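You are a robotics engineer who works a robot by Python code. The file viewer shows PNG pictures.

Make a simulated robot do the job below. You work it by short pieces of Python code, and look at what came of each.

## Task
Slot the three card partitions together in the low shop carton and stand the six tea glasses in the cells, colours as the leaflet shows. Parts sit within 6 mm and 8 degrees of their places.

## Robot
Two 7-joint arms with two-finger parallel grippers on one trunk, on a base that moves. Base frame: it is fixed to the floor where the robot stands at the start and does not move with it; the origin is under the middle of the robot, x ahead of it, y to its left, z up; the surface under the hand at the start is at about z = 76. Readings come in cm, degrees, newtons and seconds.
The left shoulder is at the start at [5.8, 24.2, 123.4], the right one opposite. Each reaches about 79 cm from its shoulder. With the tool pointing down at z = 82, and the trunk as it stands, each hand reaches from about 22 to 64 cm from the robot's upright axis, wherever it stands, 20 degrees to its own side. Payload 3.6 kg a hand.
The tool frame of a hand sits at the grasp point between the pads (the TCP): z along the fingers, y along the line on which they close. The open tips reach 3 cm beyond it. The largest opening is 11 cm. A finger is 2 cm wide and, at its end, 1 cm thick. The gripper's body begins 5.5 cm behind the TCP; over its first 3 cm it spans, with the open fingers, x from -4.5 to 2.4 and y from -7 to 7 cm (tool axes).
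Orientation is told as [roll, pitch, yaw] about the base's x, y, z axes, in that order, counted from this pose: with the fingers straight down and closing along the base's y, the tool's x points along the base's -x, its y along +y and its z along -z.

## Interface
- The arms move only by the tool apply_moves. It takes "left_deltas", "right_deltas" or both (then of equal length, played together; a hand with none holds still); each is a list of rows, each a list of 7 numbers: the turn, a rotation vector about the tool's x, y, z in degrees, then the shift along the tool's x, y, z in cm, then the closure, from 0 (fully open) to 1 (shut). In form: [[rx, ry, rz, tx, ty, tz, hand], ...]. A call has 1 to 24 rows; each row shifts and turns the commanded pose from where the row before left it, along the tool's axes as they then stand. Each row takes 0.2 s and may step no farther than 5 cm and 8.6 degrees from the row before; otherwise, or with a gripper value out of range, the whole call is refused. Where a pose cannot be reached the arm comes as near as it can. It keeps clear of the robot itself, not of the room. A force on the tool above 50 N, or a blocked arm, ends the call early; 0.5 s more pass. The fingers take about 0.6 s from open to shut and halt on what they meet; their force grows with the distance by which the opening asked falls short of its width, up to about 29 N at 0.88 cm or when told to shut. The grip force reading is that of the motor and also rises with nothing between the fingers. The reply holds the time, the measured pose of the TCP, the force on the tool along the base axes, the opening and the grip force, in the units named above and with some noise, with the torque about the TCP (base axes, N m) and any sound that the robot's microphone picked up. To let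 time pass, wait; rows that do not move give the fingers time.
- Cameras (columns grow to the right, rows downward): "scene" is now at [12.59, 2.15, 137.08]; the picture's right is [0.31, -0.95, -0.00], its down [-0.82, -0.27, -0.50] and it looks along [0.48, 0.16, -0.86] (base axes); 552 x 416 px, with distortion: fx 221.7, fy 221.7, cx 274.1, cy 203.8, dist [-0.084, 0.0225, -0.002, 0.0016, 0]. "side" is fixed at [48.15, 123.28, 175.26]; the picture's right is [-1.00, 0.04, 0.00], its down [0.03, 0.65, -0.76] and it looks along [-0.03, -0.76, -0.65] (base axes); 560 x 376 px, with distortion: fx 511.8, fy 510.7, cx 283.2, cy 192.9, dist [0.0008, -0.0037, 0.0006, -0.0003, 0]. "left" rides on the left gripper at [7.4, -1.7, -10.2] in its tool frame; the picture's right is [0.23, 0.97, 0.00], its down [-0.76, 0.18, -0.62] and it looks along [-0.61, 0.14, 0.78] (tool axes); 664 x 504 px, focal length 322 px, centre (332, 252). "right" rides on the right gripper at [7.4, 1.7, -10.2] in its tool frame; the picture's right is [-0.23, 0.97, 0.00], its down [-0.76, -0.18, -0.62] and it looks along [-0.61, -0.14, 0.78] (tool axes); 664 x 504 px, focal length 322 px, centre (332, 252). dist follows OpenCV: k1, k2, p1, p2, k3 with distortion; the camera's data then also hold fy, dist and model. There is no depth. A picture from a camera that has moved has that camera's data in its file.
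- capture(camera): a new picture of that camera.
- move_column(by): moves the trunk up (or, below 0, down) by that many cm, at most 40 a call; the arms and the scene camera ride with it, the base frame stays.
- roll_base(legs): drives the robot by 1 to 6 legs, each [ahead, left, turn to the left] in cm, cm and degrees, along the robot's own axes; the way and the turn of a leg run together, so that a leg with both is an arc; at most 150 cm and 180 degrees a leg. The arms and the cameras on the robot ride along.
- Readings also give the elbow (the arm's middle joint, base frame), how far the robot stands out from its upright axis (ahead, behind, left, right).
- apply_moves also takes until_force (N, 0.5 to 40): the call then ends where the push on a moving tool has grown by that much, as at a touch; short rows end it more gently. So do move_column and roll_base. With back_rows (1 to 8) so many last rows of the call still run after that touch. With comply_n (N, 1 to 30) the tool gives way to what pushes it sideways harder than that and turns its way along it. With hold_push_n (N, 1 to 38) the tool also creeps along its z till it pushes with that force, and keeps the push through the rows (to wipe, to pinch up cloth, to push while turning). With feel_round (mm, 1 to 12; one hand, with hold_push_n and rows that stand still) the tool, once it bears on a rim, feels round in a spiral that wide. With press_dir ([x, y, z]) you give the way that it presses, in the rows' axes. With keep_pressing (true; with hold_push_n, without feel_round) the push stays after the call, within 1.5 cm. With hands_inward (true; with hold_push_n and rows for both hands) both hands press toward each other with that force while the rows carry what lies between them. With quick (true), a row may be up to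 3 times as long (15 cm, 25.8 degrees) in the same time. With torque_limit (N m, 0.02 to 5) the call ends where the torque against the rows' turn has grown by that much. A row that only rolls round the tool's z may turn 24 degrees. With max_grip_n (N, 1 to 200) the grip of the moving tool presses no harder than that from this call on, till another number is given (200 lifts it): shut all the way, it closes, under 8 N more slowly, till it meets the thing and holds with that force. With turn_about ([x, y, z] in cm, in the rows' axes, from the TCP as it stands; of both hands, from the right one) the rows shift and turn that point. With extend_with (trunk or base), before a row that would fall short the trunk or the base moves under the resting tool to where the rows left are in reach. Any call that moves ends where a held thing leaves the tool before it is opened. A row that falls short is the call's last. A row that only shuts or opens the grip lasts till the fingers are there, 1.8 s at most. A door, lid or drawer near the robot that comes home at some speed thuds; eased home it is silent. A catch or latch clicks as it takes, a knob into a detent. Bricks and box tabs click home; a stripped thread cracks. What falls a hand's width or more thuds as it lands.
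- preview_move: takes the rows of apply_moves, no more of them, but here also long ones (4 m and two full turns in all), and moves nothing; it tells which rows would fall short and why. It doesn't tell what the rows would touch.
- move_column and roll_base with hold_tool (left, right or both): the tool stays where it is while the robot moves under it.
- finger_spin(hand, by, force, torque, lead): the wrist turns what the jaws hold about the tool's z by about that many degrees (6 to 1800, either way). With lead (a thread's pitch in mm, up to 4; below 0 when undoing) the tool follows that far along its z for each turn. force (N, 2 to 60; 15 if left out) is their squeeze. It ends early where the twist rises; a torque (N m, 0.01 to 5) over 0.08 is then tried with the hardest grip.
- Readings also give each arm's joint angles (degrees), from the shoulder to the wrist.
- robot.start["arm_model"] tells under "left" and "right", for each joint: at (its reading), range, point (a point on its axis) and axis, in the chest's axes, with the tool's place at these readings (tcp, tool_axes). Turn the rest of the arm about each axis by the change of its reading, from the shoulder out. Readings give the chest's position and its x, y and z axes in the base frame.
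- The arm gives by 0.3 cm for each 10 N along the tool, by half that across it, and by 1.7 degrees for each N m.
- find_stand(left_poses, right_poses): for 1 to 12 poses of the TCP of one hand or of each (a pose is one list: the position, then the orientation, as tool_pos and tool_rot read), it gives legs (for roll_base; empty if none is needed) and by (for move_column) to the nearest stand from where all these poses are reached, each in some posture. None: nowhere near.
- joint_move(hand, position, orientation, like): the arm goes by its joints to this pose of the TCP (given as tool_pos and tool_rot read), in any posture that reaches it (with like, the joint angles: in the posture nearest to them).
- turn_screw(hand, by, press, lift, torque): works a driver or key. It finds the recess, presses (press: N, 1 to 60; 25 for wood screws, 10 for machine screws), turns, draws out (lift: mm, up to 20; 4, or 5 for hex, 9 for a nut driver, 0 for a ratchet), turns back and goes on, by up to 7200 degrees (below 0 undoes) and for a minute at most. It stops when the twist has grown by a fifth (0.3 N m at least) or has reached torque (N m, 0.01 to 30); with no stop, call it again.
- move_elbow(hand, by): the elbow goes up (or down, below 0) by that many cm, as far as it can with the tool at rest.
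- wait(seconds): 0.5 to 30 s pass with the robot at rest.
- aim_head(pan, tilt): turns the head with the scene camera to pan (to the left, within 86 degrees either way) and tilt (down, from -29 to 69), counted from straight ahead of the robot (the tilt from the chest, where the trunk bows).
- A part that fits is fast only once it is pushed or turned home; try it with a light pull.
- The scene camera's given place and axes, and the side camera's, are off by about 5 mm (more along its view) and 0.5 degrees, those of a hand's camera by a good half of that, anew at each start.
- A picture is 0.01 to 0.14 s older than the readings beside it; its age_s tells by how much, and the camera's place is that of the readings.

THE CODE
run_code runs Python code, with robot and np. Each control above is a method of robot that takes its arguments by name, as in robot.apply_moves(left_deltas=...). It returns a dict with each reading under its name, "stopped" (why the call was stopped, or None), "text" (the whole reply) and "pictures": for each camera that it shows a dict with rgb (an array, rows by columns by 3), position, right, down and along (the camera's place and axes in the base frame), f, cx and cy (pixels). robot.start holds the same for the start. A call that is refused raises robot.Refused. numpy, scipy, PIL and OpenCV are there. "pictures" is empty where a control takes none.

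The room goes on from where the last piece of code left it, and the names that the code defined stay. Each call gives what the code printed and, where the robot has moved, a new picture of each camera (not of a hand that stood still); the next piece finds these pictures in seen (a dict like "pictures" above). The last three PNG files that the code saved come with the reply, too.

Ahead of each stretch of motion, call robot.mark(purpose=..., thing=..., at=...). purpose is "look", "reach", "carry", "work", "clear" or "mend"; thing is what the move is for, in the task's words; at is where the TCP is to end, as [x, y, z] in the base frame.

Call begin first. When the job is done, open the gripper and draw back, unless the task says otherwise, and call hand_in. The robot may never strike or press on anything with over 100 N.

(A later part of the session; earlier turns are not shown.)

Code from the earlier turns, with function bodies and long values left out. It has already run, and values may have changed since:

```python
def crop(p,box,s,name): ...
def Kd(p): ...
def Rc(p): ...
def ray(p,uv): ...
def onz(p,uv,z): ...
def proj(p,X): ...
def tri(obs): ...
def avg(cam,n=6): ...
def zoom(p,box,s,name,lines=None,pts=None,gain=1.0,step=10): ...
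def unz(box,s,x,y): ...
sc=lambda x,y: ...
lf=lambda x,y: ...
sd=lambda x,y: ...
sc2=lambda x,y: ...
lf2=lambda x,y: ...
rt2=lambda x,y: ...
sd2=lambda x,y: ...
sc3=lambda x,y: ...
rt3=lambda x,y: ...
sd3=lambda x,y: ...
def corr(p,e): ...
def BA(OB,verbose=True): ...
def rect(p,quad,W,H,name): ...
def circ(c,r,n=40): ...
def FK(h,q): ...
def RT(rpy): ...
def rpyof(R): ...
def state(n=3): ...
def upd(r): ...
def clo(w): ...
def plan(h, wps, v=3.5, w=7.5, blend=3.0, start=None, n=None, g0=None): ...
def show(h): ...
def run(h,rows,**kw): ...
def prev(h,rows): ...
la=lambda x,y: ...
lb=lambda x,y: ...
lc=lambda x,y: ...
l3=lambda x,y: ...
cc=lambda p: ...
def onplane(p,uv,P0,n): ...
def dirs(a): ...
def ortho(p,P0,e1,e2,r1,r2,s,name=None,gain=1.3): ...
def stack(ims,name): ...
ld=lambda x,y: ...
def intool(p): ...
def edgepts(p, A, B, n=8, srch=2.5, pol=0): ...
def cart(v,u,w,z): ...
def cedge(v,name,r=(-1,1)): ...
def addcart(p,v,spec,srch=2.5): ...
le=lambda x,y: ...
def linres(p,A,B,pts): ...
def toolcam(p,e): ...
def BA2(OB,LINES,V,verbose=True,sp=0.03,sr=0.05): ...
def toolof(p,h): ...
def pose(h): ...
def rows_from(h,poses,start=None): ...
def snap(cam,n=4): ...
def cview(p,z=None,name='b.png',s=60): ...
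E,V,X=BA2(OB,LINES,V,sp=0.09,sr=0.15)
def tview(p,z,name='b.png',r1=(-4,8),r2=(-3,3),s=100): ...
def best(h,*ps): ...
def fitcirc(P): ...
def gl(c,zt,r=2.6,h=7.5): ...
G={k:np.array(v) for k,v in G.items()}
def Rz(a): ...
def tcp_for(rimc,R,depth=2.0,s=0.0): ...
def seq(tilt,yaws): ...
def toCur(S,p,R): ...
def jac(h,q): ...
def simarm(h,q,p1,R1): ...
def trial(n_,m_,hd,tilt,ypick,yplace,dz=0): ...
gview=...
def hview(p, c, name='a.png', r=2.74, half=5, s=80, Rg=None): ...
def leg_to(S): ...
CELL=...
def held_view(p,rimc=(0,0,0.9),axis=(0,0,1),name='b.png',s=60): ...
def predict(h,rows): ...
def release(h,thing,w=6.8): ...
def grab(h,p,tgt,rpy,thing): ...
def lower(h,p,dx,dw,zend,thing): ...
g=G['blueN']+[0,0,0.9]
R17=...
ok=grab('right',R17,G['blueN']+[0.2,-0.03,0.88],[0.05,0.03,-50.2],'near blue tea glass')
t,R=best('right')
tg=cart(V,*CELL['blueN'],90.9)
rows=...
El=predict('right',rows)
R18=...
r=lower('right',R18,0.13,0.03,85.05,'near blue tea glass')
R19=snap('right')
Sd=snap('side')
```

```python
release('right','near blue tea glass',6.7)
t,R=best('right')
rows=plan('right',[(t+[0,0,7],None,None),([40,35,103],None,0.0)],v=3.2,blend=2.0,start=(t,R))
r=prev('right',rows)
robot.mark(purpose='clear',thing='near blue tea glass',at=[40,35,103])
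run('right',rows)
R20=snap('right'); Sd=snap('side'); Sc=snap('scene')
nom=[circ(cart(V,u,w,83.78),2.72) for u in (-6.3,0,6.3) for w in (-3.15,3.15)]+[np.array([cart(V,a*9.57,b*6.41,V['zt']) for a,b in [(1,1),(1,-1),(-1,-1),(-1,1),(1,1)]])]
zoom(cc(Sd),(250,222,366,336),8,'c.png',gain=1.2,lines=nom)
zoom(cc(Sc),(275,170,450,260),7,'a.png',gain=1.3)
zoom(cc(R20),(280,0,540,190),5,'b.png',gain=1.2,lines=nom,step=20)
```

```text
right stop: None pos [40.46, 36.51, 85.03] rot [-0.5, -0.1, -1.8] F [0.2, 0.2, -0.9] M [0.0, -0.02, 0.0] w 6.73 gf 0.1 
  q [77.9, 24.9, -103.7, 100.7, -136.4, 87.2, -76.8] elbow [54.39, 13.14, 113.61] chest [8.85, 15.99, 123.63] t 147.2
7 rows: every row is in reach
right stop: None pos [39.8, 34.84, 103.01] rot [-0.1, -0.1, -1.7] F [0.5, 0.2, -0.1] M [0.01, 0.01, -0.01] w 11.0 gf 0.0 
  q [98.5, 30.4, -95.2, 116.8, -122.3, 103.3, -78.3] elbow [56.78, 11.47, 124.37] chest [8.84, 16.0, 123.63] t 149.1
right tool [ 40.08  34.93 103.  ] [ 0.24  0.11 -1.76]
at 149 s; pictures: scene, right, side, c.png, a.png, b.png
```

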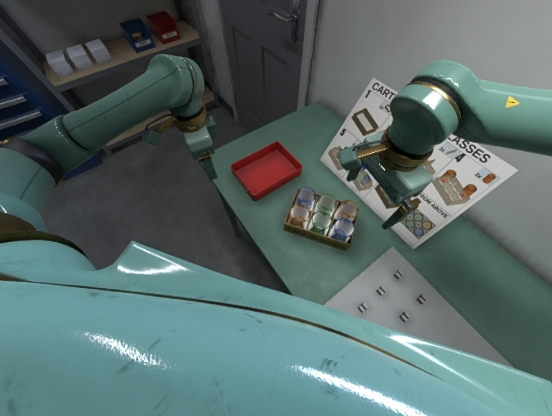

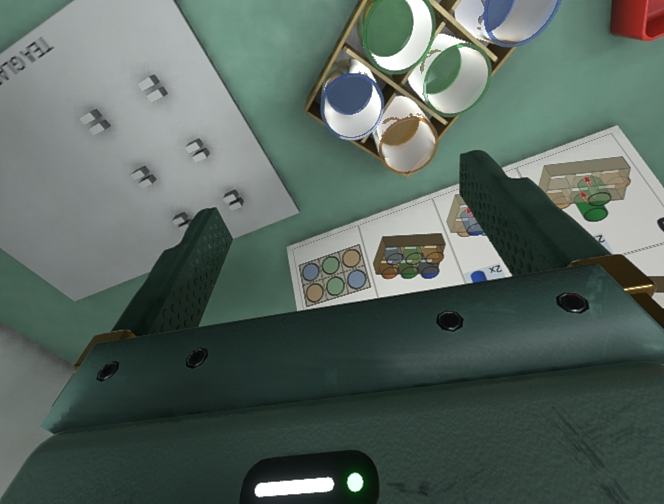

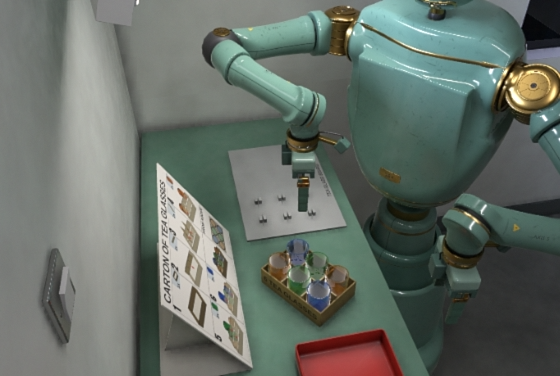

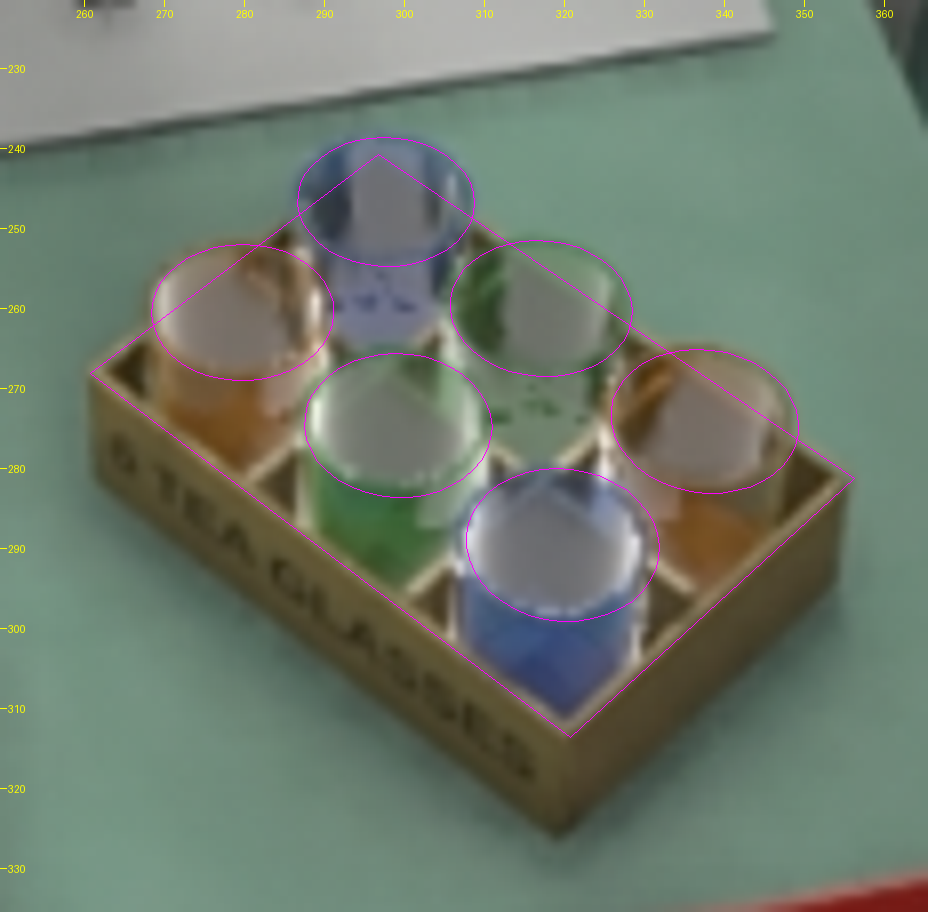

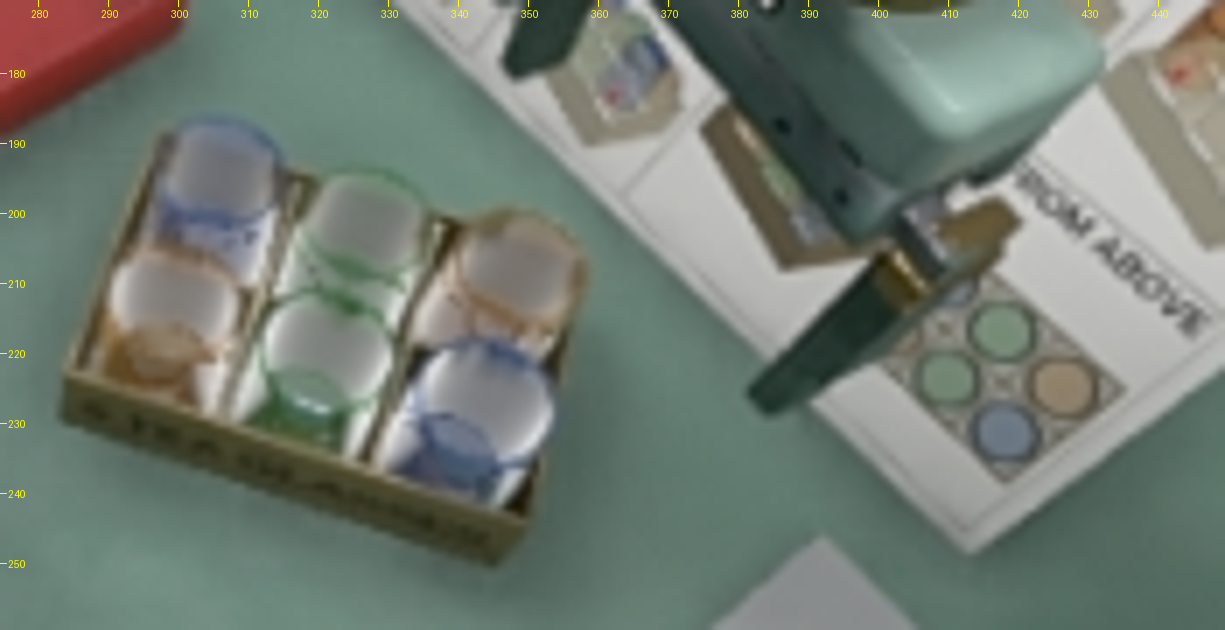

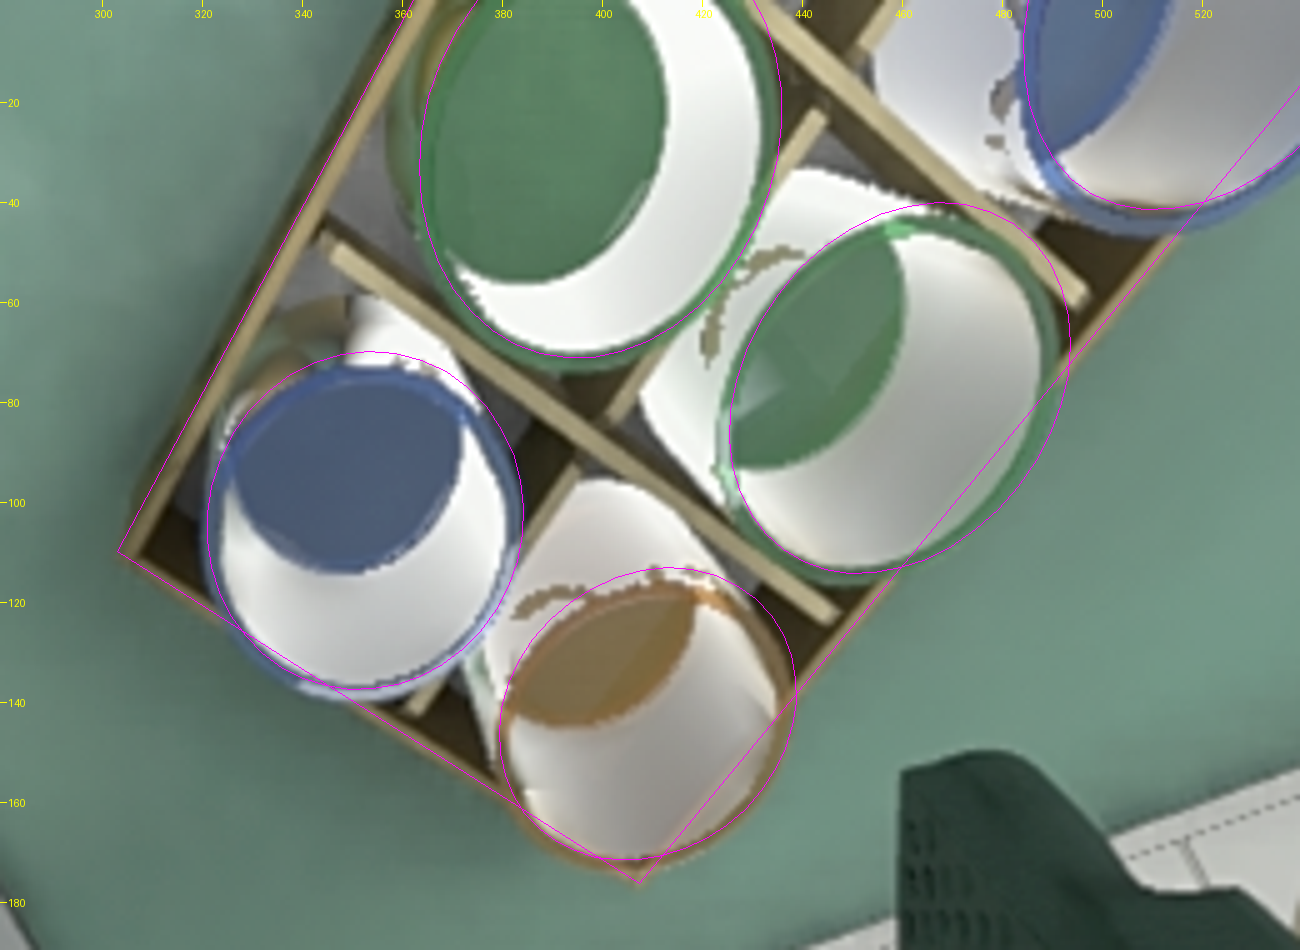

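Request:
hand_in()

```text
Handed in.
```

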